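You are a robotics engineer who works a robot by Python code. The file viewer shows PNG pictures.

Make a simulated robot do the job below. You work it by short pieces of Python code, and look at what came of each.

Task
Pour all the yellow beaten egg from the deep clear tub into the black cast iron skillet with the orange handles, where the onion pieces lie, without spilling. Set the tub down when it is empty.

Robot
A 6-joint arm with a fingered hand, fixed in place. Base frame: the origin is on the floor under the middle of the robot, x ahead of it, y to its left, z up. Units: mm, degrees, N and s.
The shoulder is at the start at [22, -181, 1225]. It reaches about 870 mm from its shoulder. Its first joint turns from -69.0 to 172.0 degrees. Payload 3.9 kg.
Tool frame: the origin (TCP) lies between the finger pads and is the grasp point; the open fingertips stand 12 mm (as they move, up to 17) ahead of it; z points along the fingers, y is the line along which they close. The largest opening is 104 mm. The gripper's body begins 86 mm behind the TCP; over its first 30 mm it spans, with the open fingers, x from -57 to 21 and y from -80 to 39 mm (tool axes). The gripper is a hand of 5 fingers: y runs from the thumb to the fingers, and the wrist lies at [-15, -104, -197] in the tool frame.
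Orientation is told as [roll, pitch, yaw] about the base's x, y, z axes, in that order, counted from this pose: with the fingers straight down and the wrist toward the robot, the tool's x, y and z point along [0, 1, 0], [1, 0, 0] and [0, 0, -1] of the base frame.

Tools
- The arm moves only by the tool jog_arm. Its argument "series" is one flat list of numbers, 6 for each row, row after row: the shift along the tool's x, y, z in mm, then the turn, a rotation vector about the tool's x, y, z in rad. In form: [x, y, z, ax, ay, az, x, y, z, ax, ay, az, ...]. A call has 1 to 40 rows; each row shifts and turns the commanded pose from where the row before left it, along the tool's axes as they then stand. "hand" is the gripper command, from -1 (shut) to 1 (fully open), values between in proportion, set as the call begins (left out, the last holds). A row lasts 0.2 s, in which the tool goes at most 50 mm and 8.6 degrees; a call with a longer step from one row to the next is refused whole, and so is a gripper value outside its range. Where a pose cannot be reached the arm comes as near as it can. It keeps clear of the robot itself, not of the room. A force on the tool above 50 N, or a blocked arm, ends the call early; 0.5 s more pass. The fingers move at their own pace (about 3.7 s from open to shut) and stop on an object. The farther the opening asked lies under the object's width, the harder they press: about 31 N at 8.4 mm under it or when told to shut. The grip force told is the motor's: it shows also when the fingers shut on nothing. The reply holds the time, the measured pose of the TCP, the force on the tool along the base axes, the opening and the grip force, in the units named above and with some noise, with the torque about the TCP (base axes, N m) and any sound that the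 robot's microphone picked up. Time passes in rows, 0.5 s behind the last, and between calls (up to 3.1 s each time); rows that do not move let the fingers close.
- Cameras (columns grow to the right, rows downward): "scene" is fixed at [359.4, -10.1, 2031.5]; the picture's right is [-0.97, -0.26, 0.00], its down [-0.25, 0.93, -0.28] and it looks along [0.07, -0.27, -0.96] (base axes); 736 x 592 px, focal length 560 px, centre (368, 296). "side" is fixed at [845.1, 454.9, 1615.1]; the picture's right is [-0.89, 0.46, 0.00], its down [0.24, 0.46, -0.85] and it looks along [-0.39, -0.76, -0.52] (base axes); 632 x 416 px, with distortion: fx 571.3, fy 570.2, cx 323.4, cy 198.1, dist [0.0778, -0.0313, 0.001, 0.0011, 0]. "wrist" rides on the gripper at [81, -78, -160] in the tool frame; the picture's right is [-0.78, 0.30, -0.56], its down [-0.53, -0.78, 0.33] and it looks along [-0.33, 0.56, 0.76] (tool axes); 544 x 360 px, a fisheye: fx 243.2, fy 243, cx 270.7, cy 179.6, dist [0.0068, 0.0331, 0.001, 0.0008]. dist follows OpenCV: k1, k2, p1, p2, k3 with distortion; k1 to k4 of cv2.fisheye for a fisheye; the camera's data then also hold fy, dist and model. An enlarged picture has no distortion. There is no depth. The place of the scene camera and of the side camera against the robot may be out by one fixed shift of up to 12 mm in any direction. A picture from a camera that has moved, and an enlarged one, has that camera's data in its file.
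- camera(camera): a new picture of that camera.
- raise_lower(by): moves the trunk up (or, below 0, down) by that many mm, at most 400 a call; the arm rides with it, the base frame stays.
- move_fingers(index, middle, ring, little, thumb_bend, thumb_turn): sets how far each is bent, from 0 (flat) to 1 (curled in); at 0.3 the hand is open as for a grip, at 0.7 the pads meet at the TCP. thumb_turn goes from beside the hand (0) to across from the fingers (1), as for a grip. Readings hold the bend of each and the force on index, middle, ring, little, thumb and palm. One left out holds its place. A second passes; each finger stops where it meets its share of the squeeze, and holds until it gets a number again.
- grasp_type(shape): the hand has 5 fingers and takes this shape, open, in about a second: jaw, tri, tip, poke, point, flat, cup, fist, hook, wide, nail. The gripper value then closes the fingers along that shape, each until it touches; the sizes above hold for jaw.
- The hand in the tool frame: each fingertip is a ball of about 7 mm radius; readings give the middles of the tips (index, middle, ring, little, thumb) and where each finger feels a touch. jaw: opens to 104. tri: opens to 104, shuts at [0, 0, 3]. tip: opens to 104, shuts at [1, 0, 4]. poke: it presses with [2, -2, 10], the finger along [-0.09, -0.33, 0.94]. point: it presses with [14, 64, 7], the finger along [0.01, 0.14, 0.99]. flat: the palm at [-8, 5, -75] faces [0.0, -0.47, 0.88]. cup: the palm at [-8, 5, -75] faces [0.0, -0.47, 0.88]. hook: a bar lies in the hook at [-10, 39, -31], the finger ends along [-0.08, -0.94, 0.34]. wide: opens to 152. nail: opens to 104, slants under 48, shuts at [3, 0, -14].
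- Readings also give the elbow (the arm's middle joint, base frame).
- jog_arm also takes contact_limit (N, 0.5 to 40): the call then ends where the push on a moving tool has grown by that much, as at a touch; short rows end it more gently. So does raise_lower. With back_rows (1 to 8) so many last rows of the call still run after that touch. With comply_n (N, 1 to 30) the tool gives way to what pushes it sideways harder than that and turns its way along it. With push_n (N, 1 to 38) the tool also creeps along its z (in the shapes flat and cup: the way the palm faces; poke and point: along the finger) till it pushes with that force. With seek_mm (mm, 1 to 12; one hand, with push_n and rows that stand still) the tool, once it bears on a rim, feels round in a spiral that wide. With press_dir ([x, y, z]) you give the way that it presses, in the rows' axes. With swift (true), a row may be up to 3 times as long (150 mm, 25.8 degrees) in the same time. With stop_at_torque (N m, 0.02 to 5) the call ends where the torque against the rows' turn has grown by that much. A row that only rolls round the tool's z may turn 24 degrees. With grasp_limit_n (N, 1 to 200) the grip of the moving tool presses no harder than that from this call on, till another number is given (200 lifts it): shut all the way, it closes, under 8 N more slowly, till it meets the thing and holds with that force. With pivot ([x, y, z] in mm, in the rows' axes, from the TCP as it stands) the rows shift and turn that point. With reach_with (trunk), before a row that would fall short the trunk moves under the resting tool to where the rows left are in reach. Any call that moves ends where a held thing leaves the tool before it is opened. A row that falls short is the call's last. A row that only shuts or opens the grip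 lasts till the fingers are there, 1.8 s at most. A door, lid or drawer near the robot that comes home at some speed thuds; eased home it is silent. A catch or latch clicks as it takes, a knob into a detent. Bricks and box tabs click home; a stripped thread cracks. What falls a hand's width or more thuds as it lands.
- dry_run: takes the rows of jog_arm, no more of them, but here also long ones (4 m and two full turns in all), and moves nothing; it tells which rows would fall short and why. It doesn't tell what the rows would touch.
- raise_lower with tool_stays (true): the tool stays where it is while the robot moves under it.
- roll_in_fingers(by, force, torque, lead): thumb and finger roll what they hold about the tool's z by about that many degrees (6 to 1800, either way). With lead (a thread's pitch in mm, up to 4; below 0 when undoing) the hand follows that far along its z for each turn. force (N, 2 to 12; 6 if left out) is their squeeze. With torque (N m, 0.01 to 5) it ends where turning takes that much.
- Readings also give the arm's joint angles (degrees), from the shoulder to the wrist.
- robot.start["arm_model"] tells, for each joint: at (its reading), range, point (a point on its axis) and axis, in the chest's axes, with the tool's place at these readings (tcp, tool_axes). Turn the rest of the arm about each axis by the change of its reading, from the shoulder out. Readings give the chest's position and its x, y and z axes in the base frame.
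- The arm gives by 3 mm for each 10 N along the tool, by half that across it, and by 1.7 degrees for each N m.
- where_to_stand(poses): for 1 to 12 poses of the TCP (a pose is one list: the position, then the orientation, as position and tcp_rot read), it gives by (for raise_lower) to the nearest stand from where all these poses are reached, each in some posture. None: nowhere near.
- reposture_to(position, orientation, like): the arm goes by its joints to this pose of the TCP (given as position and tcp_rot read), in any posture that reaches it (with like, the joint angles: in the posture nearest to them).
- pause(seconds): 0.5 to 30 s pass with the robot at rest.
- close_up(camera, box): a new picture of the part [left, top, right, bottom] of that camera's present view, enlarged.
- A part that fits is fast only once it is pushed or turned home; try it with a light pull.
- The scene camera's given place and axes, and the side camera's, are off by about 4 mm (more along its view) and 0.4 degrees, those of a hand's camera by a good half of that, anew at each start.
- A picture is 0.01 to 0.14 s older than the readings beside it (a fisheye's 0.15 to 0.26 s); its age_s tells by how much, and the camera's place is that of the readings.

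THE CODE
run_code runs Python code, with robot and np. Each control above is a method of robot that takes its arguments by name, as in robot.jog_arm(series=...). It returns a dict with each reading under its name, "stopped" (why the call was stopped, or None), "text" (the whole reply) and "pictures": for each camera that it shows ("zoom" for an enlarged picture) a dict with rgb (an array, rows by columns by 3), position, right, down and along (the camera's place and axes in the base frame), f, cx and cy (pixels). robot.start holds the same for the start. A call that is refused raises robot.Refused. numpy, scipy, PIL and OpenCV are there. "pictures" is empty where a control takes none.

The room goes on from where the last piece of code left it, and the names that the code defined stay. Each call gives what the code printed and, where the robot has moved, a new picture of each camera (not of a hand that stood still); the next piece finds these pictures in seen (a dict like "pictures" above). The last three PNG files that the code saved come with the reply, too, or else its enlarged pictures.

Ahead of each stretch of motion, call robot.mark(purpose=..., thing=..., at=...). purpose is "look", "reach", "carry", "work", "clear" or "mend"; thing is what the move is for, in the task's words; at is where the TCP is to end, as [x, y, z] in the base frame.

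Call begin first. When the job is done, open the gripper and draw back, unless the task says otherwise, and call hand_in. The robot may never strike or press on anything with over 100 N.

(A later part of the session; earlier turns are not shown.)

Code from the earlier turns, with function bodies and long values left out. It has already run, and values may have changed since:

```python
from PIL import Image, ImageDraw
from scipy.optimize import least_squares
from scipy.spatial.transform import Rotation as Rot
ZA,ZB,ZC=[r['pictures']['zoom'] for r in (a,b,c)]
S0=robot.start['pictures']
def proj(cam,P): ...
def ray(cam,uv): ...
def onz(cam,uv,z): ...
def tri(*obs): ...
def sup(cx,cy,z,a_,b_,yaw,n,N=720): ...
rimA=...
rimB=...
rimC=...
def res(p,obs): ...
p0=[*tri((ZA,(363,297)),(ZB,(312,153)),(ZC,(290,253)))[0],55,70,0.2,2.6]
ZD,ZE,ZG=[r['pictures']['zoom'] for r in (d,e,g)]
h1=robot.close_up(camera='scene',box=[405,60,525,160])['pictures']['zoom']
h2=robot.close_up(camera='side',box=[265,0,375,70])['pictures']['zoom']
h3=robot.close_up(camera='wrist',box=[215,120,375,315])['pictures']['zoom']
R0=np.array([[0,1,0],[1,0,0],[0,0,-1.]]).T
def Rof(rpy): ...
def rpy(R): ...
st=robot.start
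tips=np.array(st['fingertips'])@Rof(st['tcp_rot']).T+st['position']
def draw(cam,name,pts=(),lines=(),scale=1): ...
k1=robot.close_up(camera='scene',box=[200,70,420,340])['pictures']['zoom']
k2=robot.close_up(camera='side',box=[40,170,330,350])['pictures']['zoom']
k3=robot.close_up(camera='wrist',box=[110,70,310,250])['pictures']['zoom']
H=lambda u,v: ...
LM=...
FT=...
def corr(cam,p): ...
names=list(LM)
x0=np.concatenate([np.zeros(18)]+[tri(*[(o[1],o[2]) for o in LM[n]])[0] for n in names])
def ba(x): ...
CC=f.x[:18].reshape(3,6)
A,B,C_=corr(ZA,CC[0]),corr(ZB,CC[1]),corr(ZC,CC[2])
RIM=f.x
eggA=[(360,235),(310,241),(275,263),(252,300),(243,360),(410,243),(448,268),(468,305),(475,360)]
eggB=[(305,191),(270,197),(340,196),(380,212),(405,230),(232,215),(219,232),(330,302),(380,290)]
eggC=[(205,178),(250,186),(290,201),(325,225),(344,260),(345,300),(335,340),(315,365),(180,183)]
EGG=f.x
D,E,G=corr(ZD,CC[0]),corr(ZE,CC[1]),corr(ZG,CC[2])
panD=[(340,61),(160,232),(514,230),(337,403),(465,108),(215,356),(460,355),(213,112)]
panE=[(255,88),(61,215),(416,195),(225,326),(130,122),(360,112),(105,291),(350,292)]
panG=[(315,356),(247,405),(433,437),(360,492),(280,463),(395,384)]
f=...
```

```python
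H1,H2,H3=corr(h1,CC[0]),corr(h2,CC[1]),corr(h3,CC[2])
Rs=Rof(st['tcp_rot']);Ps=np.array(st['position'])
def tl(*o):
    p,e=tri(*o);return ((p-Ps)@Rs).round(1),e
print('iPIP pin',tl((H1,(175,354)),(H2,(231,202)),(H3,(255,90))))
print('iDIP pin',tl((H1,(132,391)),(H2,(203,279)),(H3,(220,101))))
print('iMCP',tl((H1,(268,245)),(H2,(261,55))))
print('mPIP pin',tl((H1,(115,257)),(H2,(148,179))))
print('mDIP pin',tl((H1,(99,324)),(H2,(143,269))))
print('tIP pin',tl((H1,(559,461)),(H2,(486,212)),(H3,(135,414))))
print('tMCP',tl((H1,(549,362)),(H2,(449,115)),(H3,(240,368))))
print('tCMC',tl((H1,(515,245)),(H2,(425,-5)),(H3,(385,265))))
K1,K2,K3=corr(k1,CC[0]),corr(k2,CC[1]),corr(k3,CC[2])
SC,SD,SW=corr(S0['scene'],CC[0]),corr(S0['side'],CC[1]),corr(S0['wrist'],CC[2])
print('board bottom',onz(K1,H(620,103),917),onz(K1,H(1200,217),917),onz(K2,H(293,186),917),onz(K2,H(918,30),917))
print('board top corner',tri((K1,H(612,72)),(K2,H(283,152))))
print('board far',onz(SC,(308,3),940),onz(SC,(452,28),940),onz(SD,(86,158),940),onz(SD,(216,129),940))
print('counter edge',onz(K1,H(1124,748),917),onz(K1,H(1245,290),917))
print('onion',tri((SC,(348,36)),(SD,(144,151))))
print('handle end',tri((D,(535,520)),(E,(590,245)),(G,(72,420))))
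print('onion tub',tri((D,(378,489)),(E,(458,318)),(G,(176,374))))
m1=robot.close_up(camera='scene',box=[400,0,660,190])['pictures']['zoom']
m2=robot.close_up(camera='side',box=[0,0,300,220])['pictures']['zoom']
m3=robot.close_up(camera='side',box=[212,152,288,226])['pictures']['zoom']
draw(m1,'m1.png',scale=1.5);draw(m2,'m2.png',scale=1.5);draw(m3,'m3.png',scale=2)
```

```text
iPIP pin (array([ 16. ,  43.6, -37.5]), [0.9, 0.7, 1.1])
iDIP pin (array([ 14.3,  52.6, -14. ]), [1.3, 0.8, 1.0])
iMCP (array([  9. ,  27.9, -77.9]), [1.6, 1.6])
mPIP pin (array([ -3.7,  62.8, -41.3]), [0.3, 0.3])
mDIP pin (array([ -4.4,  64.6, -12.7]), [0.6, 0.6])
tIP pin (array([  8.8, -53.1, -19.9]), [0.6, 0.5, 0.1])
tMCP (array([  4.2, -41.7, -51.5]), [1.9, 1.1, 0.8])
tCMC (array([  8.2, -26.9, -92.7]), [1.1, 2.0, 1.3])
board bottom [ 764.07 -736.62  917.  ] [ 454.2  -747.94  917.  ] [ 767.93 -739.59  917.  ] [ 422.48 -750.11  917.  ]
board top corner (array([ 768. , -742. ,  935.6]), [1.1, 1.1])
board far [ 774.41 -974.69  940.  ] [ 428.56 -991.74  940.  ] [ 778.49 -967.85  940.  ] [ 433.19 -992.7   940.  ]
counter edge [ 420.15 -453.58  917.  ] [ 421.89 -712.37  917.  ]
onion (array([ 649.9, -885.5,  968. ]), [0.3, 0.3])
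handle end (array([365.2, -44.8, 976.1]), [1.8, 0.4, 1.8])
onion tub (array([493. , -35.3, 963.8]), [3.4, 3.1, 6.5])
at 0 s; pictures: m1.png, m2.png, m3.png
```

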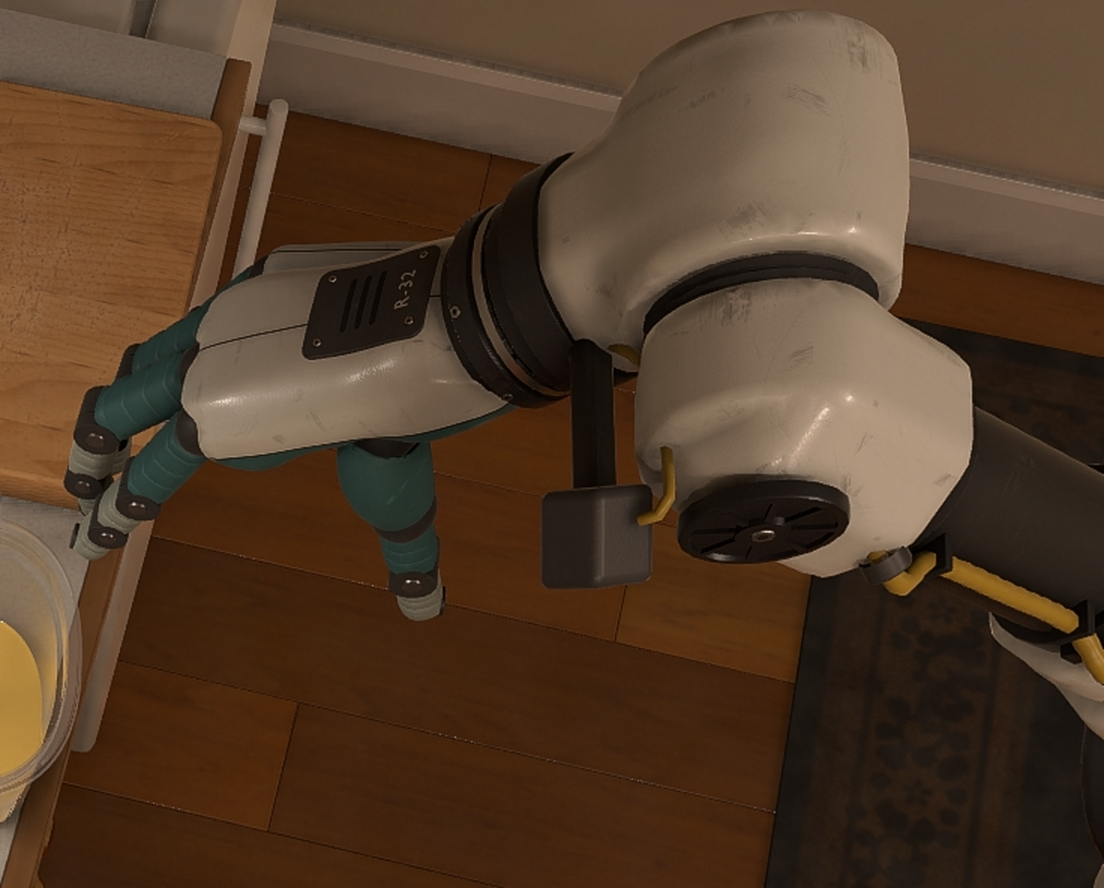

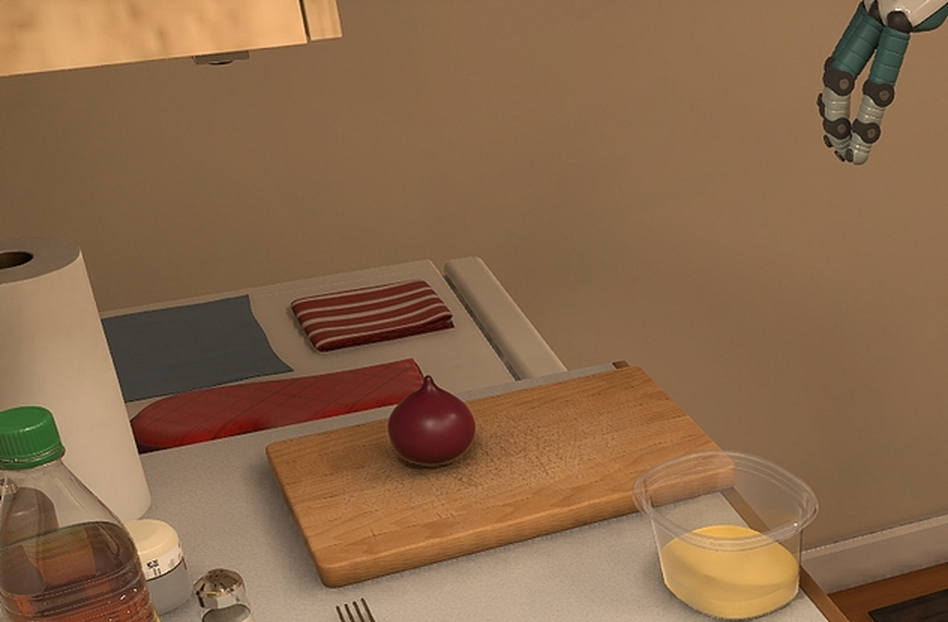

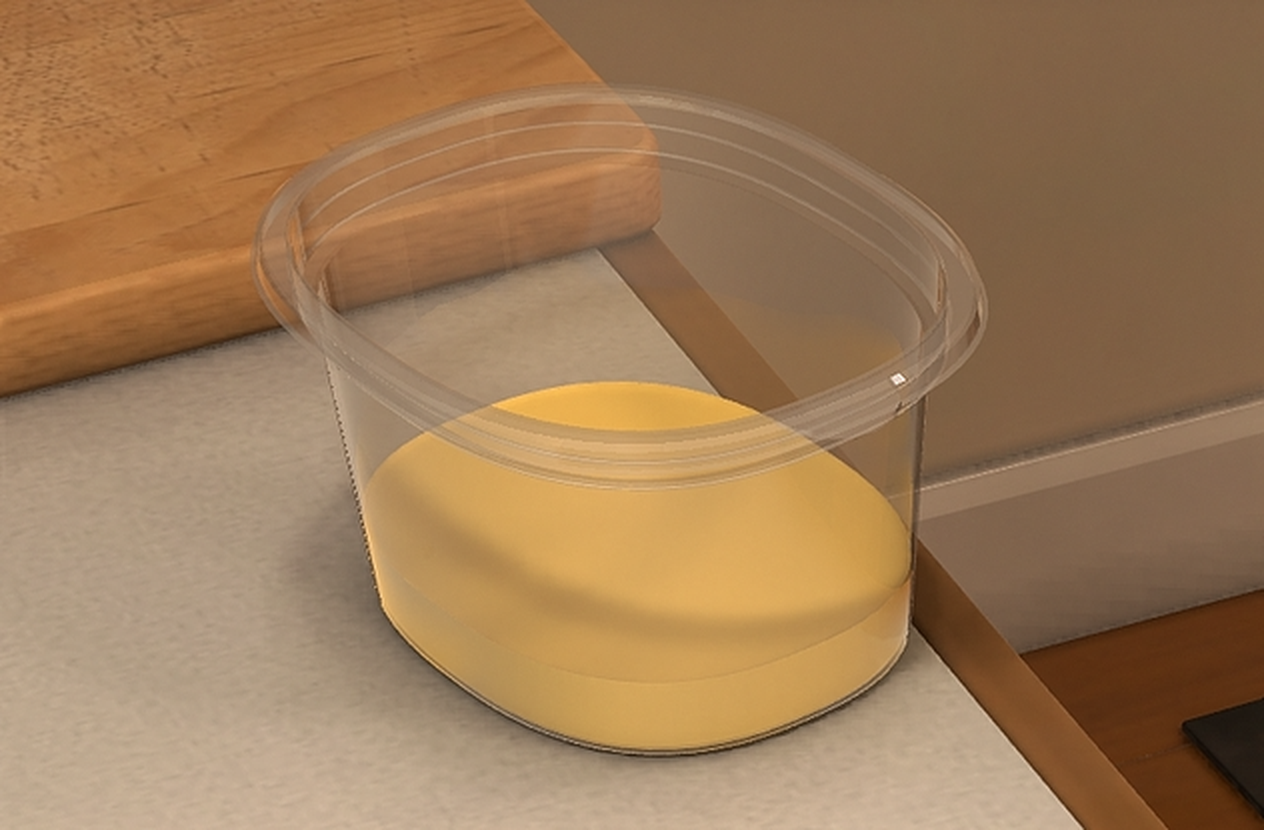

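```python
AM=st['arm_model'];Q0=np.array(AM['at']);PT=np.array(AM['point']);AX=np.array(AM['axis']);RG=np.array(AM['range'])
CH=(np.array(st['chest position']),np.array(st['chest axes']).T)
def fk(q,ch=None):
    cp,cR=ch or CH
    R=np.eye(3);t=np.zeros(3);pts=[];axs=[];Ts=[]
    for i in range(7):
        pts.append(R@PT[i]+t);axs.append(R@AX[i])
        if i!=2:
            Ri=Rot.from_rotvec(AX[i]/np.linalg.norm(AX[i])*np.radians(q[i]-Q0[i])).as_matrix()
            t=t+R@(PT[i]-Ri@PT[i]);R=R@Ri
        Ts.append((cR@R,cR@t+cp))
    return cR@(R@AM['tcp']+t)+cp,cR@R@np.array(AM['tool_axes']).T,np.array(pts)@cR.T+cp,np.array(axs)@cR.T,Ts
IDX=[0,1,3,4,5,6]
def ik(P,R,q0,ch=None):
    def r(x):
        q=np.zeros(7);q[IDX]=x;p,Rr=fk(q,ch)[:2]
        return np.r_[p-P,200*Rot.from_matrix(Rr@R.T).as_rotvec()]
    s=least_squares(r,np.clip(np.array(q0)[IDX],RG[IDX,0]+.01,RG[IDX,1]-.01),bounds=(RG[IDX,0],RG[IDX,1]))
    q=np.zeros(7);q[IDX]=s.x
    return q,np.linalg.norm(s.fun)
p,R,pts,axs,_=fk(Q0);print(p,rpy(R));print(pts);print(axs)
def circ(c,n,r,N=40):
    n=np.array(n)/np.linalg.norm(n);u=np.cross(n,[.3,.5,.8]);u/=np.linalg.norm(u);v=np.cross(n,u);t=np.linspace(0,2*np.pi,N)
    return c+r*(np.outer(np.cos(t),u)+np.outer(np.sin(t),v))
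M1=corr(m1,CC[0])
draw(M1,'w.png',pts=[pts[5]+s*axs[5] for s in range(-80,81,20)],lines=[circ(pts[5]+s*axs[5],axs[5],38) for s in(-60,0,60)]+[np.array([pts[5],pts[5]+160*axs[6]]),np.array([pts[5],pts[4]])],scale=1.5)
def RG_(yaw,al,roll):
    # side grip: tool x up, tool z at azimuth yaw, pitched down by al, thumb lowered by roll
    z=np.array([np.cos(np.radians(yaw)),np.sin(np.radians(yaw)),0]);x=np.array([0,0,1.]);y=np.cross(z,x)
    R=np.stack([x,y,z],1)
    return R@Rot.from_euler('z',-roll,degrees=True).as_matrix()@Rot.from_euler('y',-al,degrees=True).as_matrix()
for yaw in(104,90,80):
  for al in (15,25):
    R=RG_(yaw,al,6);P=np.array([485,-622,960.])
    for q0 in (Q0,[30,60,0,70,0,60,0],[30,60,0,70,-100,60,100]):
        q,e=ik(P,R,q0);o=fk(q)
        print(yaw,al,q,round(e,1),'elbow',o[2][3],'wrist',o[2][5],'ax',o[3][5])
print(R)
```

```text
[ 353.77 -490.89 1294.38] [-0.18 -0.01 -0.  ]
[[  21.73 -111.2  1225.18]
 [  21.74 -180.9  1225.19]
 [   8.34 -278.07 1240.89]
 [  -0.05 -504.71 1296.96]
 [  77.13 -504.88 1362.72]
 [ 249.3  -505.22 1491.73]
 [ 282.48 -505.44 1447.72]]
[[-0.   -1.    0.  ]
 [-0.76  0.   -0.65]
 [ 0.    0.    0.  ]
 [-0.63  0.21  0.74]
 [ 0.77  0.29  0.57]
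 [ 0.23 -0.96  0.17]
 [ 0.6  -0.   -0.8 ]]
104 15 [ 53.21  59.17   0.    20.78 104.56 -95.6  -23.97] 113.6 elbow [ 171.91 -465.17 1140.85] wrist [ 322.12 -727.83 1048.52] ax [-0.27 -0.17 -0.95]
104 15 [ 49.74  56.76   0.     2.   -74.84  96.27 135.32] 121.5 elbow [ 175.22 -457.76 1123.88] wrist [ 314.16 -719.01 1050.3 ] ax [ 0.48 -0.12  0.87]
104 15 [ 49.74  56.76   0.     2.   -74.84  96.27 135.32] 121.5 elbow [ 175.22 -457.76 1123.88] wrist [ 314.16 -719.01 1050.3 ] ax [ 0.48 -0.12  0.87]
104 25 [ 56.56  58.55   0.    21.57  95.98 -94.98 -30.38] 98.3 elbow [ 179.09 -463.3  1147.97] wrist [ 332.23 -728.99 1069.66] ax [-0.32 -0.26 -0.91]
104 25 [ 53.54  57.74   0.     2.   -83.37  94.21 128.29] 106.4 elbow [ 177.9  -460.82 1137.27] wrist [ 324.91 -719.77 1072.46] ax [ 0.53 -0.03  0.84]
104 25 [ 53.54  57.74   0.     2.   -83.37  94.21 128.29] 106.4 elbow [ 177.9  -460.82 1137.27] wrist [ 324.91 -719.77 1072.46] ax [ 0.53 -0.03  0.84]
90 15 [ 49.62  60.03   0.    20.07 111.4  -88.52 -21.64] 81.9 elbow [ 163.22 -467.67 1134.53] wrist [ 307.55 -728.96 1030.43] ax [-0.25 -0.09 -0.96]
90 15 [ 46.38  56.07   0.     2.   -66.08  90.44 138.44] 89.4 elbow [ 171.3  -455.57 1112.66] wrist [ 300.5  -720.04 1031.91] ax [ 0.41 -0.2   0.89]
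90 15 [ 46.38  56.07   0.     2.   -66.08  90.44 138.44] 89.4 elbow [ 171.3  -455.57 1112.66] wrist [ 300.5  -720.04 1031.91] ax [ 0.41 -0.2   0.89]
90 25 [ 53.08  59.63   0.    21.03 102.44 -87.95 -26.41] 67.6 elbow [ 169.96 -466.52 1141.96] wrist [ 317.45 -731.76 1052.52] ax [-0.3  -0.19 -0.93]
90 25 [ 49.92  57.31   0.     2.   -74.61  88.49 132.78] 75.4 elbow [ 173.56 -459.5  1126.17] wrist [ 310.67 -722.34 1054.84] ax [ 0.47 -0.12  0.87]
90 25 [ 49.92  57.31   0.     2.   -74.61  88.49 132.78] 75.4 elbow [ 173.56 -459.5  1126.17] wrist [ 310.67 -722.34 1054.83] ax [ 0.47 -0.12  0.87]
80 15 [ 47.31  60.32   0.    19.58 115.87 -83.67 -20.76] 58.6 elbow [ 158.41 -468.52 1129.95] wrist [ 299.39 -728.13 1017.9 ] ax [-0.23 -0.05 -0.97]
80 15 [ 44.46  55.41   0.     2.   -60.63  86.32 139.79] 65.8 elbow [ 169.54 -453.44 1105.4 ] wrist [ 293.18 -719.25 1019.55] ax [ 0.37 -0.25  0.9 ]
80 15 [ 44.46  55.41   0.     2.   -60.63  86.32 139.79] 65.8 elbow [ 169.54 -453.44 1105.4 ] wrist [ 293.18 -719.25 1019.55] ax [ 0.37 -0.25  0.9 ]
80 25 [ 50.83  60.08   0.    20.66 106.48 -83.08 -24.28] 44.8 elbow [ 164.9  -467.82 1137.71] wrist [ 309.18 -732.1  1040.82] ax [-0.29 -0.15 -0.95]
80 25 [ 47.83  56.83   0.     2.   -69.29  84.4  135.19] 52.5 elbow [ 171.52 -457.99 1119.07] wrist [ 303.04 -722.6  1043.16] ax [ 0.43 -0.17  0.89]
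80 25 [ 47.83  56.83   0.     2.   -69.29  84.4  135.19] 52.5 elbow [ 171.52 -457.99 1119.07] wrist [ 303.04 -722.6  1043.16] ax [ 0.43 -0.17  0.89]
[[-0.02  0.98  0.2 ]
 [ 0.43 -0.17  0.88]
 [ 0.9   0.1  -0.42]]
at 0 s; pictures: w.png
```

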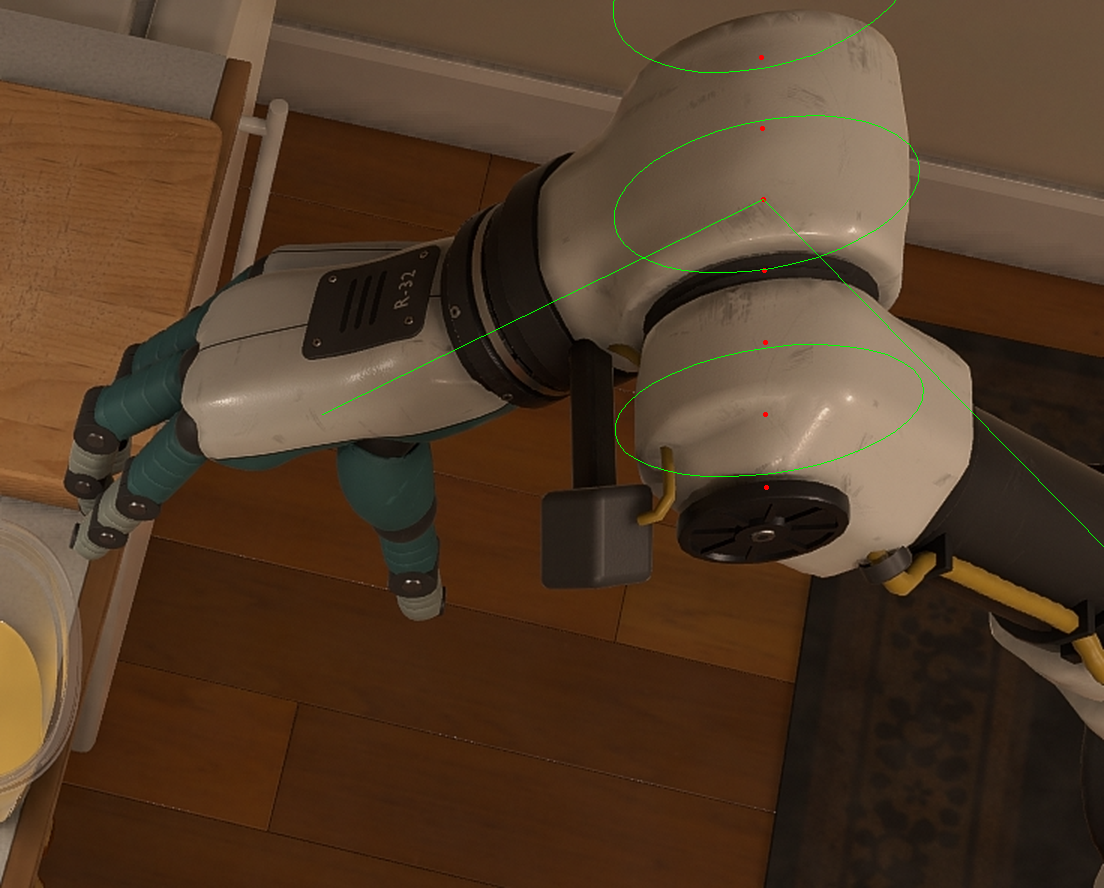

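```python
P=np.array([485,-622,960.])
for yaw in(104,90,80,70,60,50):
  for al in (15,30):
    R=RG_(yaw,al,6)
    r=robot.where_to_stand(poses=[list(map(float,np.r_[P,rpy(R)]))])
    print(yaw,al,P+R@[-15,-104,-197],r['text'])
print(r.keys())
```

```text
104 15 [ 427.91 -836.35  985.43] by: None
104 30 [ 419.06 -822.   1034.17] by: None
90 15 [ 377.75 -816.17  985.43] by: None
90 30 [ 372.63 -800.11 1034.17] by: None
80 15 [ 345.67 -794.6   985.43] by: None
80 30 [ 343.41 -777.89 1034.17] by: None
70 15 [ 317.81 -767.78  985.43] by: None
70 30 [ 318.49 -750.93 1034.17] by: None
60 15 [ 295.04 -736.53  985.43] by: None
60 30 [ 298.63 -720.06 1034.17] by: -100.0
50 15 [ 278.04 -701.81  985.43] by: None
50 30 [ 284.44 -686.21 1034.17] by: 0.0
dict_keys(['stopped', 'text', 'by', 'pictures'])
at 0 s; pictures: scene, wrist, side
```

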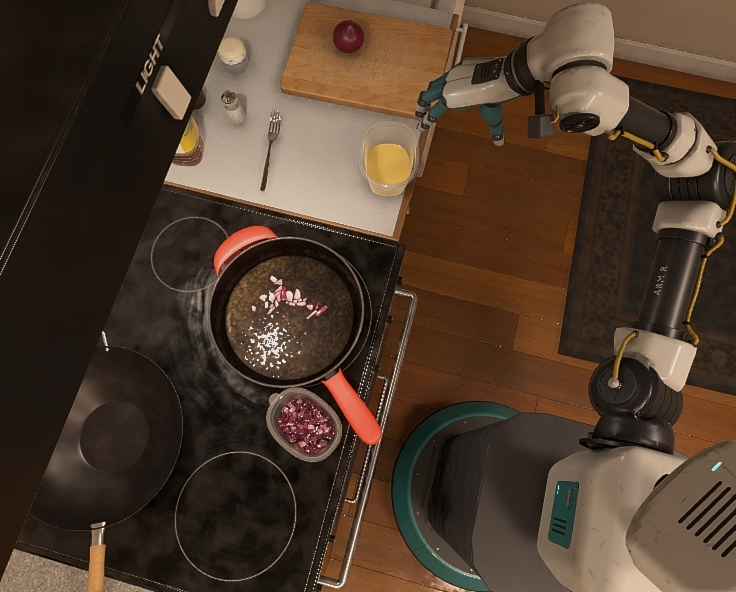

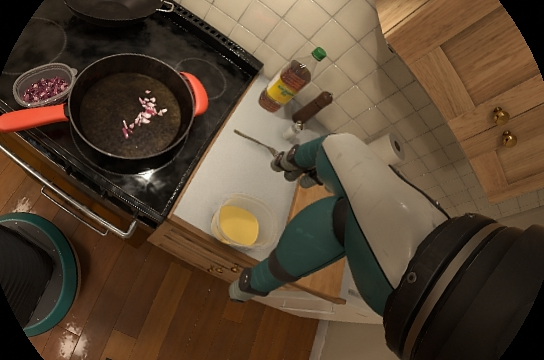

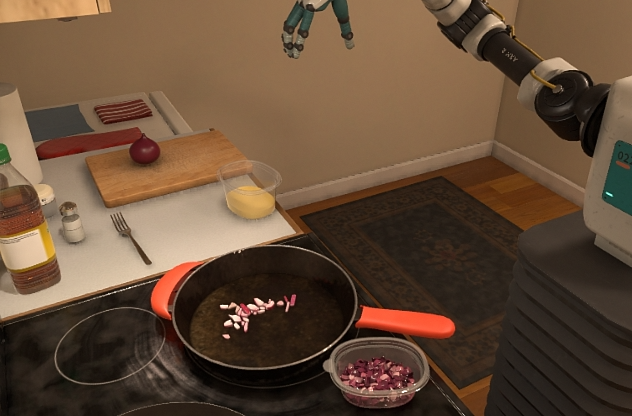

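```python
print('oven handle bend',tri((K1,H(1188,995)),(K3,H(150,948))))
print('knob',tri((K1,H(1135,920)),(K3,H(222,838))))
print('knob2',tri((K1,H(1088,1090)),(K3,H(18,738))))
def RU(az,al,roll):
    # side grip with tool x down; z at azimuth az, pitched down by al; thumb raised by roll
    z=np.array([np.cos(np.radians(az)),np.sin(np.radians(az)),0]);x=np.array([0,0,-1.]);y=np.cross(z,x)
    R=np.stack([x,y,z],1)
    return R@Rot.from_euler('z',-roll,degrees=True).as_matrix()@Rot.from_euler('y',al,degrees=True).as_matrix()
TC=np.array([481.8,-604.2,917.]);TY=np.radians(13.8)
tv=np.array([np.cos(TY),np.sin(TY),0]);tu=np.array([-np.sin(TY),np.cos(TY),0])
from scipy.spatial.transform import Slerp
for al in (0,10,20):
    Rg=RU(-71,al,6);Pg=TC+22*tu+[0,0,37]
    print(al,Rg,'cam',Pg+Rg@[81,-78,-160])
    q=Q0.copy();sl=Slerp([0,1],Rot.from_matrix([Rs,Rg]))
    for s in np.linspace(0,1,11):
        q,e=ik(Ps+(Pg-Ps)*s,sl(s).as_matrix(),q);o=fk(q)
        if al==10 or s==1: print(round(s,1),q,round(e,1),'elbow',o[2][3],'wrist',o[2][5],'ax',o[3][5])
```

```text
oven handle bend (array([ 358.7, -384.9,  766.5]), [2.1, 2.1])
knob (array([ 396.2, -385.6,  872.1]), [1.3, 1.3])
knob2 (array([ 396.8, -296. ,  872. ]), [0.9, 0.9])
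0 [[-0.1   0.94  0.33]
 [-0.03  0.32 -0.95]
 [-0.99 -0.1   0.  ]] cam [ 343.11 -459.56  881.6 ]
1.0 [ -7.71  45.81   0.    90.31 -52.45 -34.7    7.64] 0.0 elbow [  10.14 -418.28  992.82] wrist [ 315.59 -429.56  979.8 ] ax [0.17 0.14 0.97]
10 [[-0.15  0.94  0.3 ]
 [ 0.13  0.32 -0.94]
 [-0.98 -0.1  -0.17]] cam [ 342.19 -447.58  910.45]
0.0 [ 46.19  97.28   0.   106.41  98.91 -94.22  16.39] 0.0 elbow [  14.4  -509.26 1276.23] wrist [ 249.62 -511.92 1487.91] ax [ 0.23 -0.96  0.17]
0.1 [ 46.06  89.24   0.   109.71  86.96 -99.26  12.82] 11.5 elbow [  46.45 -511.9  1242.62] wrist [ 273.18 -495.82 1462.9 ] ax [ 0.22 -0.94  0.26]
0.2 [ 40.08  86.96   0.   112.73  78.24 -97.46   9.34] 22.6 elbow [  56.14 -511.47 1229.53] wrist [ 296.57 -478.34 1432.54] ax [ 0.2  -0.91  0.35]
0.3 [ 33.34  84.06   0.   115.77  67.78 -95.4    6.62] 31.5 elbow [  64.97 -510.16 1211.11] wrist [ 317.04 -459.41 1394.97] ax [ 0.2  -0.87  0.46]
0.4 [ 25.51  80.61   0.   118.61  55.27 -92.66   4.51] 37.0 elbow [  70.37 -507.5  1187.15] wrist [ 332.44 -439.8  1349.24] ax [ 0.19 -0.8   0.56]
0.5 [ 16.2   77.23   0.   120.66  41.1  -88.07   3.13] 38.3 elbow [  68.09 -503.75 1161.17] wrist [ 340.58 -422.36 1295.55] ax [ 0.18 -0.72  0.67]
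0.6 [  5.43  74.99   0.   121.    26.49 -80.48   3.41] 34.6 elbow [  55.96 -500.64 1141.08] wrist [ 340.71 -411.65 1236.74] ax [ 0.19 -0.6   0.78]
0.7 [ -5.9   74.35   0.   118.94  12.08 -70.27   6.55] 25.6 elbow [  38.24 -499.66 1132.46] wrist [ 333.81 -410.7  1177.28] ax [ 0.23 -0.44  0.87]
0.8 [-16.5   75.04   0.   114.37  -2.45 -59.12  13.2 ] 11.3 elbow [  22.17 -500.72 1134.66] wrist [ 321.55 -419.69 1121.88] ax [ 0.3  -0.22  0.93]
0.9 [-12.35  60.06   0.   107.44 -15.52 -50.08   0.85] 0.0 elbow [   8.22 -467.77 1057.86] wrist [ 314.7  -429.72 1070.14] ax [ 0.17 -0.26  0.95]
1.0 [ -7.22  47.78   0.    96.79 -30.9  -39.51  -4.8 ] 0.0 elbow [  13.54 -426.05 1000.88] wrist [ 320.79 -433.68 1013.66] ax [ 0.11 -0.2   0.97]
20 [[-0.2   0.94  0.27]
 [ 0.29  0.32 -0.9 ]
 [-0.93 -0.1  -0.34]] cam [ 343.12 -440.46  940.88]
1.0 [ -6.38  51.85   0.   101.46 -12.9  -45.44 -10.32] 0.0 elbow [  19.62 -441.23 1018.54] wrist [ 327.73 -443.37 1046.03] ax [ 0.1  -0.43  0.9 ]
at 0 s; pictures: none, as the robot has not moved
```

```python
def tubpts(N=180):
    L=[]
    for h in np.arange(0,66,2.5): L.append(sup(0,0,h,46+5.5*h/65,58+8*h/65,0,2.5,N))
    for h in np.arange(67,80,2.5): L.append(sup(0,0,h,54,69,0,2.5,N))
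    for h in (75,77.5,80): L.append(sup(0,0,h,62.5,78.5,0,2.5,N))
    t=np.linspace(0,np.pi,15);L.append(np.stack([12*np.cos(t),74+12*np.sin(t),np.full(15,79)],1))
    return np.vstack(L)
TP=tubpts();RT=np.stack([tv,tu,[0,0,1]],1)
HAND={'index':[((9,27,-78),10),((8,43.6,-37.5),8.5),((7,52.6,-14),7.5),((6.7,58,3),7)],
'middle':[((-11,32,-75),10),((-11,63,-41),8.5),((-11,64.6,-13),7.5),((-10.5,59.5,3.5),7)],
'ring':[((-30,28,-77),10),((-29,58,-45),8.5),((-28,62,-17),7.5),((-27.6,59,-.5),7)],
'little':[((-47,21,-82),9),((-45,44,-56),8),((-44,53,-36),7),((-43,56.3,-20),7)],
'thumb':[((8,-27,-93),15),((4,-42,-51.5),11),((1.5,-53,-20),8.5),((0,-59.4,1.6),7.5)],
'palm':[((12,18,-82),12),((-46,14,-84),12),((-44,-15,-100),12),((-40,-42,-117),12),((10,-42,-117),12),((12,18,-82),12)]}
def spheres(ch):
    o=[]
    for (p,r),(p2,r2) in zip(ch[:-1],ch[1:]):
        for s in np.linspace(0,1,6): o.append([*(np.array(p)*(1-s)+np.array(p2)*s),r*(1-s)+r2*s])
    return np.array(o)
HS={k:spheres(v) for k,v in HAND.items()}
def report(Pg,Rg):
    T=((TP@RT.T+TC)-Pg)@Rg
    for k,s in HS.items():
        d=np.linalg.norm(s[:,None,:3]-T[None],axis=2)-s[:,3:4]
        i,j=np.unravel_index(d.argmin(),d.shape)
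        low=((s[:,:3]@Rg.T+Pg)[:,2]-s[:,3]).min()-917
        print('  ',k,'gap %.1f'%d.min(),'at',s[i,:3].round(0),'tub h',TP[j,2],'tipgap %.1f'%d[-1].min(),'low %.0f'%low)
for az,al,roll,back,h in [(-71,0,6,20,38),(-71,10,6,20,36),(-71,10,6,25,34),(-76,10,6,22,34),(-65,10,6,22,34),(-71,20,6,25,32)]:
    Rg=RU(az,al,roll);zz=Rg[:,2]*[1,1,0];Pg=TC-back*zz/np.linalg.norm(zz)+[0,0,h]
    print(az,al,roll,back,h);report(Pg,Rg)
Rg=RU(-72,8,6);zz=Rg[:,2]*[1,1,0];zz/=np.linalg.norm(zz);Pg=TC-22*zz+[0,0,35]
qg,_=ik(Pg,Rg,[-7,48,0,97,-31,-40,-5])
def Rz(a): return Rot.from_euler('z',a,degrees=True).as_matrix()
def pourpose(Pg,Rg,daz,yaw,th,lip):
    d=np.array([np.cos(np.radians(daz)),np.sin(np.radians(daz)),0])
    rim=sup(0,0,80,58,73,0,2.5)@RT.T+TC;L=rim[(rim@d).argmax()]
    W=Rz(yaw)@Rot.from_rotvec(np.cross([0,0,1],d)*np.radians(th)).as_matrix()
    return np.array(lip)+W@(Pg-L),W@Rg
for yaw in (30,50,70):
    q=qg.copy();print('yaw',yaw)
    for th in range(0,141,20):
        P,R=pourpose(Pg,Rg,-118,yaw,th,[585,-250,max(1010,1085-th)])
        q,e=ik(P,R,q);o=fk(q);print(th,q.round(0),round(e,1),'el',o[2][3].round(0),'wr',o[2][5].round(0),'cam',(P+R@[81,-78,-160]).round(0))
```

```text
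-71 0 6 20 38
   index gap -1.4 at [  7.  51. -19.] tub h 25.0 tipgap 1.5 low 16
   middle gap 3.3 at [-10.  60.   4.] tub h 42.5 tipgap 3.3 low 34
   ring gap 3.3 at [-28.  59.  -0.] tub h 60.0 tipgap 3.3 low 52
   little gap -5.5 at [-43.  56. -20.] tub h 75.0 tipgap -5.5 low 68
   thumb gap 2.3 at [  1. -54. -16.] tub h 42.5 tipgap 3.6 low 18
   palm gap 8.9 at [-46.  14. -84.] tub h 79.0 tipgap 30.0 low 12
-71 10 6 20 36
   index gap -0.5 at [  7.  51. -19.] tub h 27.5 tipgap 2.2 low 16
   middle gap 3.7 at [-10.  60.   4.] tub h 40.0 tipgap 3.7 low 32
   ring gap 1.6 at [-29.  46. -58.] tub h 75.0 tipgap 3.5 low 50
   little gap -6.7 at [-43.  55. -26.] tub h 77.5 tipgap -5.6 low 69
   thumb gap 1.6 at [  1. -54. -16.] tub h 45.0 tipgap 3.4 low 32
   palm gap 2.8 at [-34.  15. -84.] tub h 79.0 tipgap 29.5 low 25
-71 10 6 25 34
   index gap 1.6 at [  7.  54. -11.] tub h 25.0 tipgap 3.0 low 14
   middle gap 4.3 at [-10.  60.   4.] tub h 37.5 tipgap 4.3 low 30
   ring gap 4.2 at [-28.  59.  -0.] tub h 55.0 tipgap 4.2 low 48
   little gap -5.2 at [-43.  56. -23.] tub h 75.0 tipgap -5.2 low 67
   thumb gap 3.4 at [  1. -56. -11.] tub h 42.5 tipgap 4.5 low 30
   palm gap 6.9 at [-34.  15. -84.] tub h 79.0 tipgap 34.7 low 23
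-76 10 6 22 34
   index gap 1.9 at [  7.  51. -19.] tub h 25.0 tipgap 3.7 low 14
   middle gap 5.1 at [-10.  60.   4.] tub h 37.5 tipgap 5.1 low 30
   ring gap 4.7 at [-30.  40. -64.] tub h 75.0 tipgap 5.0 low 48
   little gap -4.8 at [-43.  56. -23.] tub h 75.0 tipgap -4.7 low 67
   thumb gap 0.9 at [  1. -54. -16.] tub h 42.5 tipgap 3.0 low 30
   palm gap 7.5 at [-34.  15. -84.] tub h 79.0 tipgap 31.5 low 23
-65 10 6 22 34
   index gap -1.1 at [  7.  53. -14.] tub h 25.0 tipgap 1.0 low 14
   middle gap 2.6 at [-10.  60.   4.] tub h 37.5 tipgap 2.6 low 30
   ring gap 2.3 at [-28.  59.  -0.] tub h 55.0 tipgap 2.3 low 48
   little gap -6.3 at [-44.  53. -36.] tub h 77.5 tipgap -4.6 low 67
   thumb gap 3.9 at [  1. -56. -11.] tub h 42.5 tipgap 4.8 low 30
   palm gap 2.5 at [-34.  15. -84.] tub h 79.0 tipgap 31.9 low 23
-71 20 6 25 32
   index gap 2.4 at [  7.  54. -11.] tub h 25.0 tipgap 3.8 low 12
   middle gap 4.8 at [-10.  60.   4.] tub h 35.0 tipgap 4.8 low 27
   ring gap -0.6 at [-29.  46. -58.] tub h 75.0 tipgap 4.4 low 45
   little gap -6.1 at [-44.  54. -30.] tub h 77.5 tipgap -5.1 low 66
   thumb gap 2.5 at [  1. -54. -16.] tub h 42.5 tipgap 4.2 low 30
   palm gap 2.4 at [-23.  16. -83.] tub h 79.0 tipgap 27.8 low 35
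yaw 30
0 [  5. -23.   0.  99. -81.  -8. -35.] 66.4 el [ 64. -52. 922.] wr [ 355.  -92. 1005.] cam [ 373. -113.  991.]
20 [  4. -23.   0. 101. -86.  -5.  -9.] 85.4 el [ 60. -52. 921.] wr [ 349.  -90. 1010.] cam [ 372.  -89. 1026.]
40 [  4. -23.   0. 103. -83.  -3.   8.] 100.6 el [ 60. -52. 921.] wr [ 345.  -98. 1019.] cam [ 372.  -86. 1065.]
60 [ 22. -18.   0. 129.  -3. -71. -44.] 0.0 el [158. -81. 939.] wr [ 347. -190. 1159.] cam [ 372. -103. 1103.]
80 [ 21.  -0.   0. 130.  11. -68. -15.] 0.0 el [ 157. -178.  921.] wr [ 349. -240. 1159.] cam [ 374. -139. 1136.]
100 [ 18.  18.   0. 129.  23. -57.  15.] 0.0 el [ 134. -285.  930.] wr [ 351. -292. 1156.] cam [ 375. -189. 1169.]
120 [ 12.  34.   0. 125.  29. -39.  42.] 0.0 el [  95. -364.  958.] wr [ 353. -340. 1135.] cam [ 377. -248. 1182.]
140 [  6.  41.   0. 119.  29. -22.  65.] 0.0 el [  66. -398.  978.] wr [ 354. -378. 1100.] cam [ 379. -307. 1175.]
yaw 50
0 [   8.   26.    0.  126. -153.   48.   95.] 0.0 el [  81. -329.  933.] wr [ 311. -200. 1093.] cam [ 339. -194.  991.]
20 [  13.   30.    0.  126. -145.   53.  115.] 0.0 el [ 102. -347.  949.] wr [ 315. -211. 1124.] cam [ 330. -172. 1026.]
40 [  17.   36.    0.  123. -135.   52.  132.] 0.0 el [ 116. -377.  974.] wr [ 326. -237. 1147.] cam [ 328. -169. 1065.]
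60 [  18.   42.    0.  117. -121.   46.  145.] 0.0 el [ 116. -405.  998.] wr [ 341. -275. 1158.] cam [ 335. -185. 1103.]
80 [  18.   46.    0.  108. -103.   39.  149.] 0.0 el [ 111. -420. 1012.] wr [ 360. -322. 1159.] cam [ 348. -218. 1136.]
100 [ 19.  47.   0.  99. -85.  38. 150.] 0.0 el [ 113. -424. 1018.] wr [ 379. -370. 1156.] cam [ 367. -265. 1169.]
120 [ 20.  46.   0.  90. -69.  39. 151.] 0.0 el [ 118. -418. 1013.] wr [ 397. -414. 1135.] cam [ 389. -319. 1182.]
140 [ 20.  43.   0.  81. -57.  41. 154.] 0.0 el [ 125. -406. 1004.] wr [ 412. -449. 1100.] cam [ 411. -374. 1175.]
yaw 70
0 [   2.   46.    0.  116. -100.   31.   60.] 0.0 el [  49. -418.  993.] wr [ 310. -296. 1093.] cam [ 334. -281.  991.]
20 [  6.  48.   0. 116. -96.  37.  80.] 0.0 el [  65. -429. 1008.] wr [ 318. -305. 1124.] cam [ 318. -264. 1026.]
40 [ 11.  49.   0. 111. -88.  43.  94.] 0.0 el [  83. -431. 1015.] wr [ 337. -326. 1147.] cam [ 316. -261. 1065.]
60 [ 16.  47.   0. 104. -79.  49. 105.] 0.0 el [ 105. -424. 1015.] wr [ 365. -357. 1158.] cam [ 328. -274. 1103.]
80 [ 22.  44.   0.  93. -73.  57. 115.] 0.0 el [ 131. -413. 1013.] wr [ 398. -394. 1159.] cam [ 352. -301. 1136.]
100 [ 30.  41.   0.  80. -68.  64. 127.] 0.0 el [ 162. -400. 1018.] wr [ 433. -433. 1156.] cam [ 385. -338. 1169.]
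120 [ 37.  38.   0.  66. -65.  70. 136.] 0.0 el [ 192. -386. 1026.] wr [ 465. -468. 1135.] cam [ 424. -382. 1182.]
140 [ 43.  35.   0.  50. -62.  76. 145.] 0.0 el [ 219. -372. 1037.] wr [ 490. -496. 1100.] cam [ 464. -426. 1175.]
at 0 s; pictures: none, as the robot has not moved
```

```python
Rg=RU(-74,8,7);zz=Rg[:,2]*[1,1,0];zz/=np.linalg.norm(zz);Pg=TC-21*zz+[0,0,34]
report(Pg,Rg)
qg,_=ik(Pg,Rg,[-7,48,0,97,-31,-40,-5]);print(Pg,rpy(Rg),qg)
Rp=RU(-74,20,7);Pp=Pg-75*zz+[0,0,105]
qp,e=ik(Pp,Rp,qg);print(Pp,rpy(Rp),qp,e)
for s in np.linspace(0,1,11):
    o=fk(Q0+(qp-Q0)*s);print(round(s,1),o[0].round(0),'el',o[2][3].round(0),'wr',o[2][5].round(0),'cam',(o[0]+o[1]@[81,-78,-160]).round(0))
for yaw in (60,70):
    P1,R1=pourpose(Pg,Rg,-118,yaw,20,[585,-265,1065])
    sl=Slerp([0,1],Rot.from_matrix([Rg,R1]));q=qg.copy()
    for z in (30,60,90):
        q,e=ik(Pg+[0,0,z],Rg,q);print(q.round(0),round(e,1))
    for s in np.linspace(0,1,11):
        q,e=ik((Pg+[0,0,90])*(1-s)+P1*s,sl(s).as_matrix(),q);print(round(s,1),q.round(0),round(e,1))
    for th in range(30,141,20):
        P,R=pourpose(Pg,Rg,-118,yaw,th,[585,-265,max(1010,1085-th)])
        q,e=ik(P,R,q);print(th,q.round(0),round(e,1),P.round(0))
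```

```text
index gap 0.8 at [  7.  51. -19.] tub h 25.0 tipgap 2.9 low 13
   middle gap 4.7 at [-10.  60.   4.] tub h 37.5 tipgap 4.7 low 30
   ring gap 4.9 at [-28.  59.  -0.] tub h 55.0 tipgap 4.9 low 47
   little gap -4.0 at [-43.  56. -23.] tub h 75.0 tipgap -3.6 low 65
   thumb gap 1.2 at [  1. -54. -16.] tub h 42.5 tipgap 3.0 low 27
   palm gap 6.9 at [-34.  15. -84.] tub h 79.0 tipgap 31.0 low 19
[ 476.36 -583.92  951.  ] [-82.   7.  16.] [ -4.52  43.9    0.    95.08 -34.21 -41.37  -7.8 ]
[ 456.92 -511.48 1056.  ] [-70.   7.  16.] [  1.36  50.94   0.   122.91  -6.05 -73.54 -21.46] 4.238851040534042e-13
0.0 [ 354. -491. 1294.] el [  -0. -505. 1297.] wr [ 249. -505. 1492.] cam [ 276. -409. 1454.]
0.1 [ 384. -508. 1262.] el [  22. -510. 1275.] wr [ 279. -500. 1460.] cam [ 303. -409. 1410.]
0.2 [ 411. -521. 1231.] el [  42. -512. 1250.] wr [ 304. -492. 1426.] cam [ 325. -407. 1365.]
0.3 [ 434. -530. 1201.] el [  57. -511. 1222.] wr [ 324. -482. 1390.] cam [ 342. -404. 1319.]
0.4 [ 452. -536. 1172.] el [  69. -508. 1193.] wr [ 338. -469. 1353.] cam [ 354. -400. 1273.]
0.5 [ 466. -538. 1146.] el [  76. -503. 1162.] wr [ 347. -455. 1316.] cam [ 361. -396. 1229.]
0.6 [ 475. -537. 1122.] el [  79. -495. 1131.] wr [ 350. -439. 1280.] cam [ 363. -390. 1186.]
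0.7 [ 478. -534. 1100.] el [  77. -484. 1100.] wr [ 348. -422. 1244.] cam [ 361. -384. 1146.]
0.8 [ 477. -528. 1082.] el [  71. -471. 1070.] wr [ 342. -403. 1210.] cam [ 355. -377. 1108.]
0.9 [ 469. -520. 1067.] el [  61. -455. 1042.] wr [ 331. -384. 1179.] cam [ 345. -370. 1074.]
1.0 [ 457. -511. 1056.] el [  47. -438. 1016.] wr [ 317. -364. 1150.] cam [ 331. -362. 1044.]
[ -5.  48.   0. 100. -29. -45. -10.] 0.0
[ -5.  53.   0. 104. -24. -49. -11.] 0.0
[ -6.  58.   0. 107. -19. -53. -10.] 0.0
0.0 [ -6.  58.   0. 107. -19. -53. -10.] 0.0
0.1 [ -9.  60.   0. 113. -17. -52.  -9.] 0.0
0.2 [-11.  61.   0. 118. -15. -51.  -9.] 0.0
0.3 [-11.  58.   0. 122. -11. -49. -14.] 0.0
0.4 [ -8.  53.   0. 127.  -6. -48. -24.] 0.0
0.5 [ -6.  46.   0. 131.   1. -49. -35.] 0.0
0.6 [ -2.  39.   0. 134.   9. -51. -46.] 0.0
0.7 [  1.  32.   0. 136.  16. -55. -56.] 0.0
0.8 [  4.  26.   0. 138.  22. -59. -64.] 0.0
0.9 [  6.  19.   0. 139.  28. -63. -71.] 0.0
1.0 [  9.  13.   0. 139.  33. -67. -77.] 0.0
30 [ 11.  19.   0. 138.  38. -67. -64.] 0.0 [ 511. -196. 1058.]
50 [ 13.  33.   0. 135.  51. -60. -40.] 0.0 [ 515. -202. 1072.]
70 [ 15.  45.   0. 128.  67. -49. -25.] 0.0 [ 524. -217. 1081.]
90 [ 19.  52.   0. 118.  87. -44. -19.] 0.0 [ 539. -240. 1097.]
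110 [ 24.  53.   0. 106. 104. -46. -17.] 0.0 [ 556. -267. 1107.]
130 [ 29.  51.   0.  92. 116. -51. -13.] 0.0 [ 574. -296. 1106.]
[ -5.  48.   0. 100. -29. -45. -10.] 0.0
[ -5.  53.   0. 104. -24. -49. -11.] 0.0
[ -6.  58.   0. 107. -19. -53. -10.] 0.0
0.0 [ -6.  58.   0. 107. -19. -53. -10.] 0.0
0.1 [-13.  65.   0. 113. -17. -51.  -2.] 0.0
0.2 [-20.  74.   0. 117. -18. -49.   8.] 2.7
0.3 [-20.  72.   0. 121. -17. -45.   5.] 5.8
0.4 [-19.  71.   0. 124. -14. -41.   2.] 6.8
0.5 [-19.  70.   0. 127. -11. -37.  -2.] 5.6
0.6 [-19.  70.   0. 129.  -7. -31.  -5.] 2.1
0.7 [-25.  84.   0. 125. -28. -22.  27.] 0.0
0.8 [-29. 100.   0. 120. -60. -20.  72.] 0.0
0.9 [-33. 115.   0. 117. -76. -29. 100.] 0.0
1.0 [-37. 128.   0. 116. -82. -38. 113.] 0.0
30 [-34. 128.   0. 114. -90. -35. 132.] 0.0 [ 500. -210. 1058.]
50 [ -31.  131.    0.  108. -105.  -37.  172.] 0.0 [ 505. -215. 1072.]
70 [-34. 128.   0. 109. -93. -40. 172.] 46.6 [ 517. -228. 1081.]
90 [-29. 121.   0. 113. -80. -33. 172.] 94.4 [ 535. -248. 1097.]
110 [ 36.  41.   0.  70. -67.  72. 131.] 0.0 [ 557. -272. 1107.]
130 [ 43.  37.   0.  53. -65.  78. 139.] 0.0 [ 579. -298. 1106.]
at 0 s; pictures: none, as the robot has not moved
```

```python
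fl=lambda v:[float(round(x,3)) for x in v]
robot.mark(purpose='reach',thing='deep clear tub',at=fl(Pg))
r=robot.grasp_type(shape='wide');print(r['text'])
r=robot.reposture_to(position=fl(Pp),orientation=fl(rpy(Rp)),like=fl(qp));print(r['text']);last=r
```

```text
clock: 0.9
position: [354.4, -496.8, 1290.6]
tcp_rot: [0.1, -0.1, 0.0]
contact_force: [-0.3, 0.5, 0.5]
moment: [0.02, 0.02, -0.01]
finger_gap: 149.6
grip_force: 0.0
shape: wide
bend: [0.15, 0.16, 0.14, 0.03, 0.0, 1.0]
finger forces: [0.1, 0.0, 0.0, 0.1, 0.1, 0.0]
fingertips: [[5.1, 81.0, -13.0], [-10.9, 83.0, -11.4], [-28.1, 81.9, -16.4], [-45.2, 75.5, -33.6], [-1.2, -83.4, -14.3]]
joint angles: [43.1, 101.7, 0.0, 106.9, 102.2, -90.1, 16.5]
elbow: [1.0, -505.4, 1297.0]
trunk travel left (down, up): [-330.0, 127.0]
chest position: [-18.4, -4.9, 1225.9]
chest axes: [[0.999, 0.0002, -0.0442], [0.0, 1.0, 0.0042], [0.0442, -0.0042, 0.999]]
clock: 4.3
position: [456.3, -512.6, 1054.4]
tcp_rot: [-70.0, 7.1, 15.9]
contact_force: [-0.2, -0.1, -0.1]
moment: [-0.05, 0.01, 0.0]
finger_gap: 151.4
grip_force: 0.1
shape: wide
bend: [0.14, 0.16, 0.13, 0.0, 0.0, 1.0]
finger forces: [0.1, 0.1, 0.0, 0.0, 0.0, 0.1]
fingertips: [[6.2, 82.7, -13.8], [-11.1, 83.1, -12.2], [-28.5, 82.9, -17.0], [-45.8, 78.3, -37.8], [0.7, -83.6, -15.5]]
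joint angles: [-25.1, 93.0, 0.0, 124.6, -0.8, -69.4, 25.4]
elbow: [55.6, -512.2, 1229.0]
trunk travel left (down, up): [-330.0, 127.0]
chest position: [-17.9, -4.5, 1225.9]
chest axes: [[0.999, 0.0002, -0.0446], [0.0, 1.0, 0.004], [0.0446, -0.004, 0.999]]
at 4 s; pictures: scene, wrist, side
```

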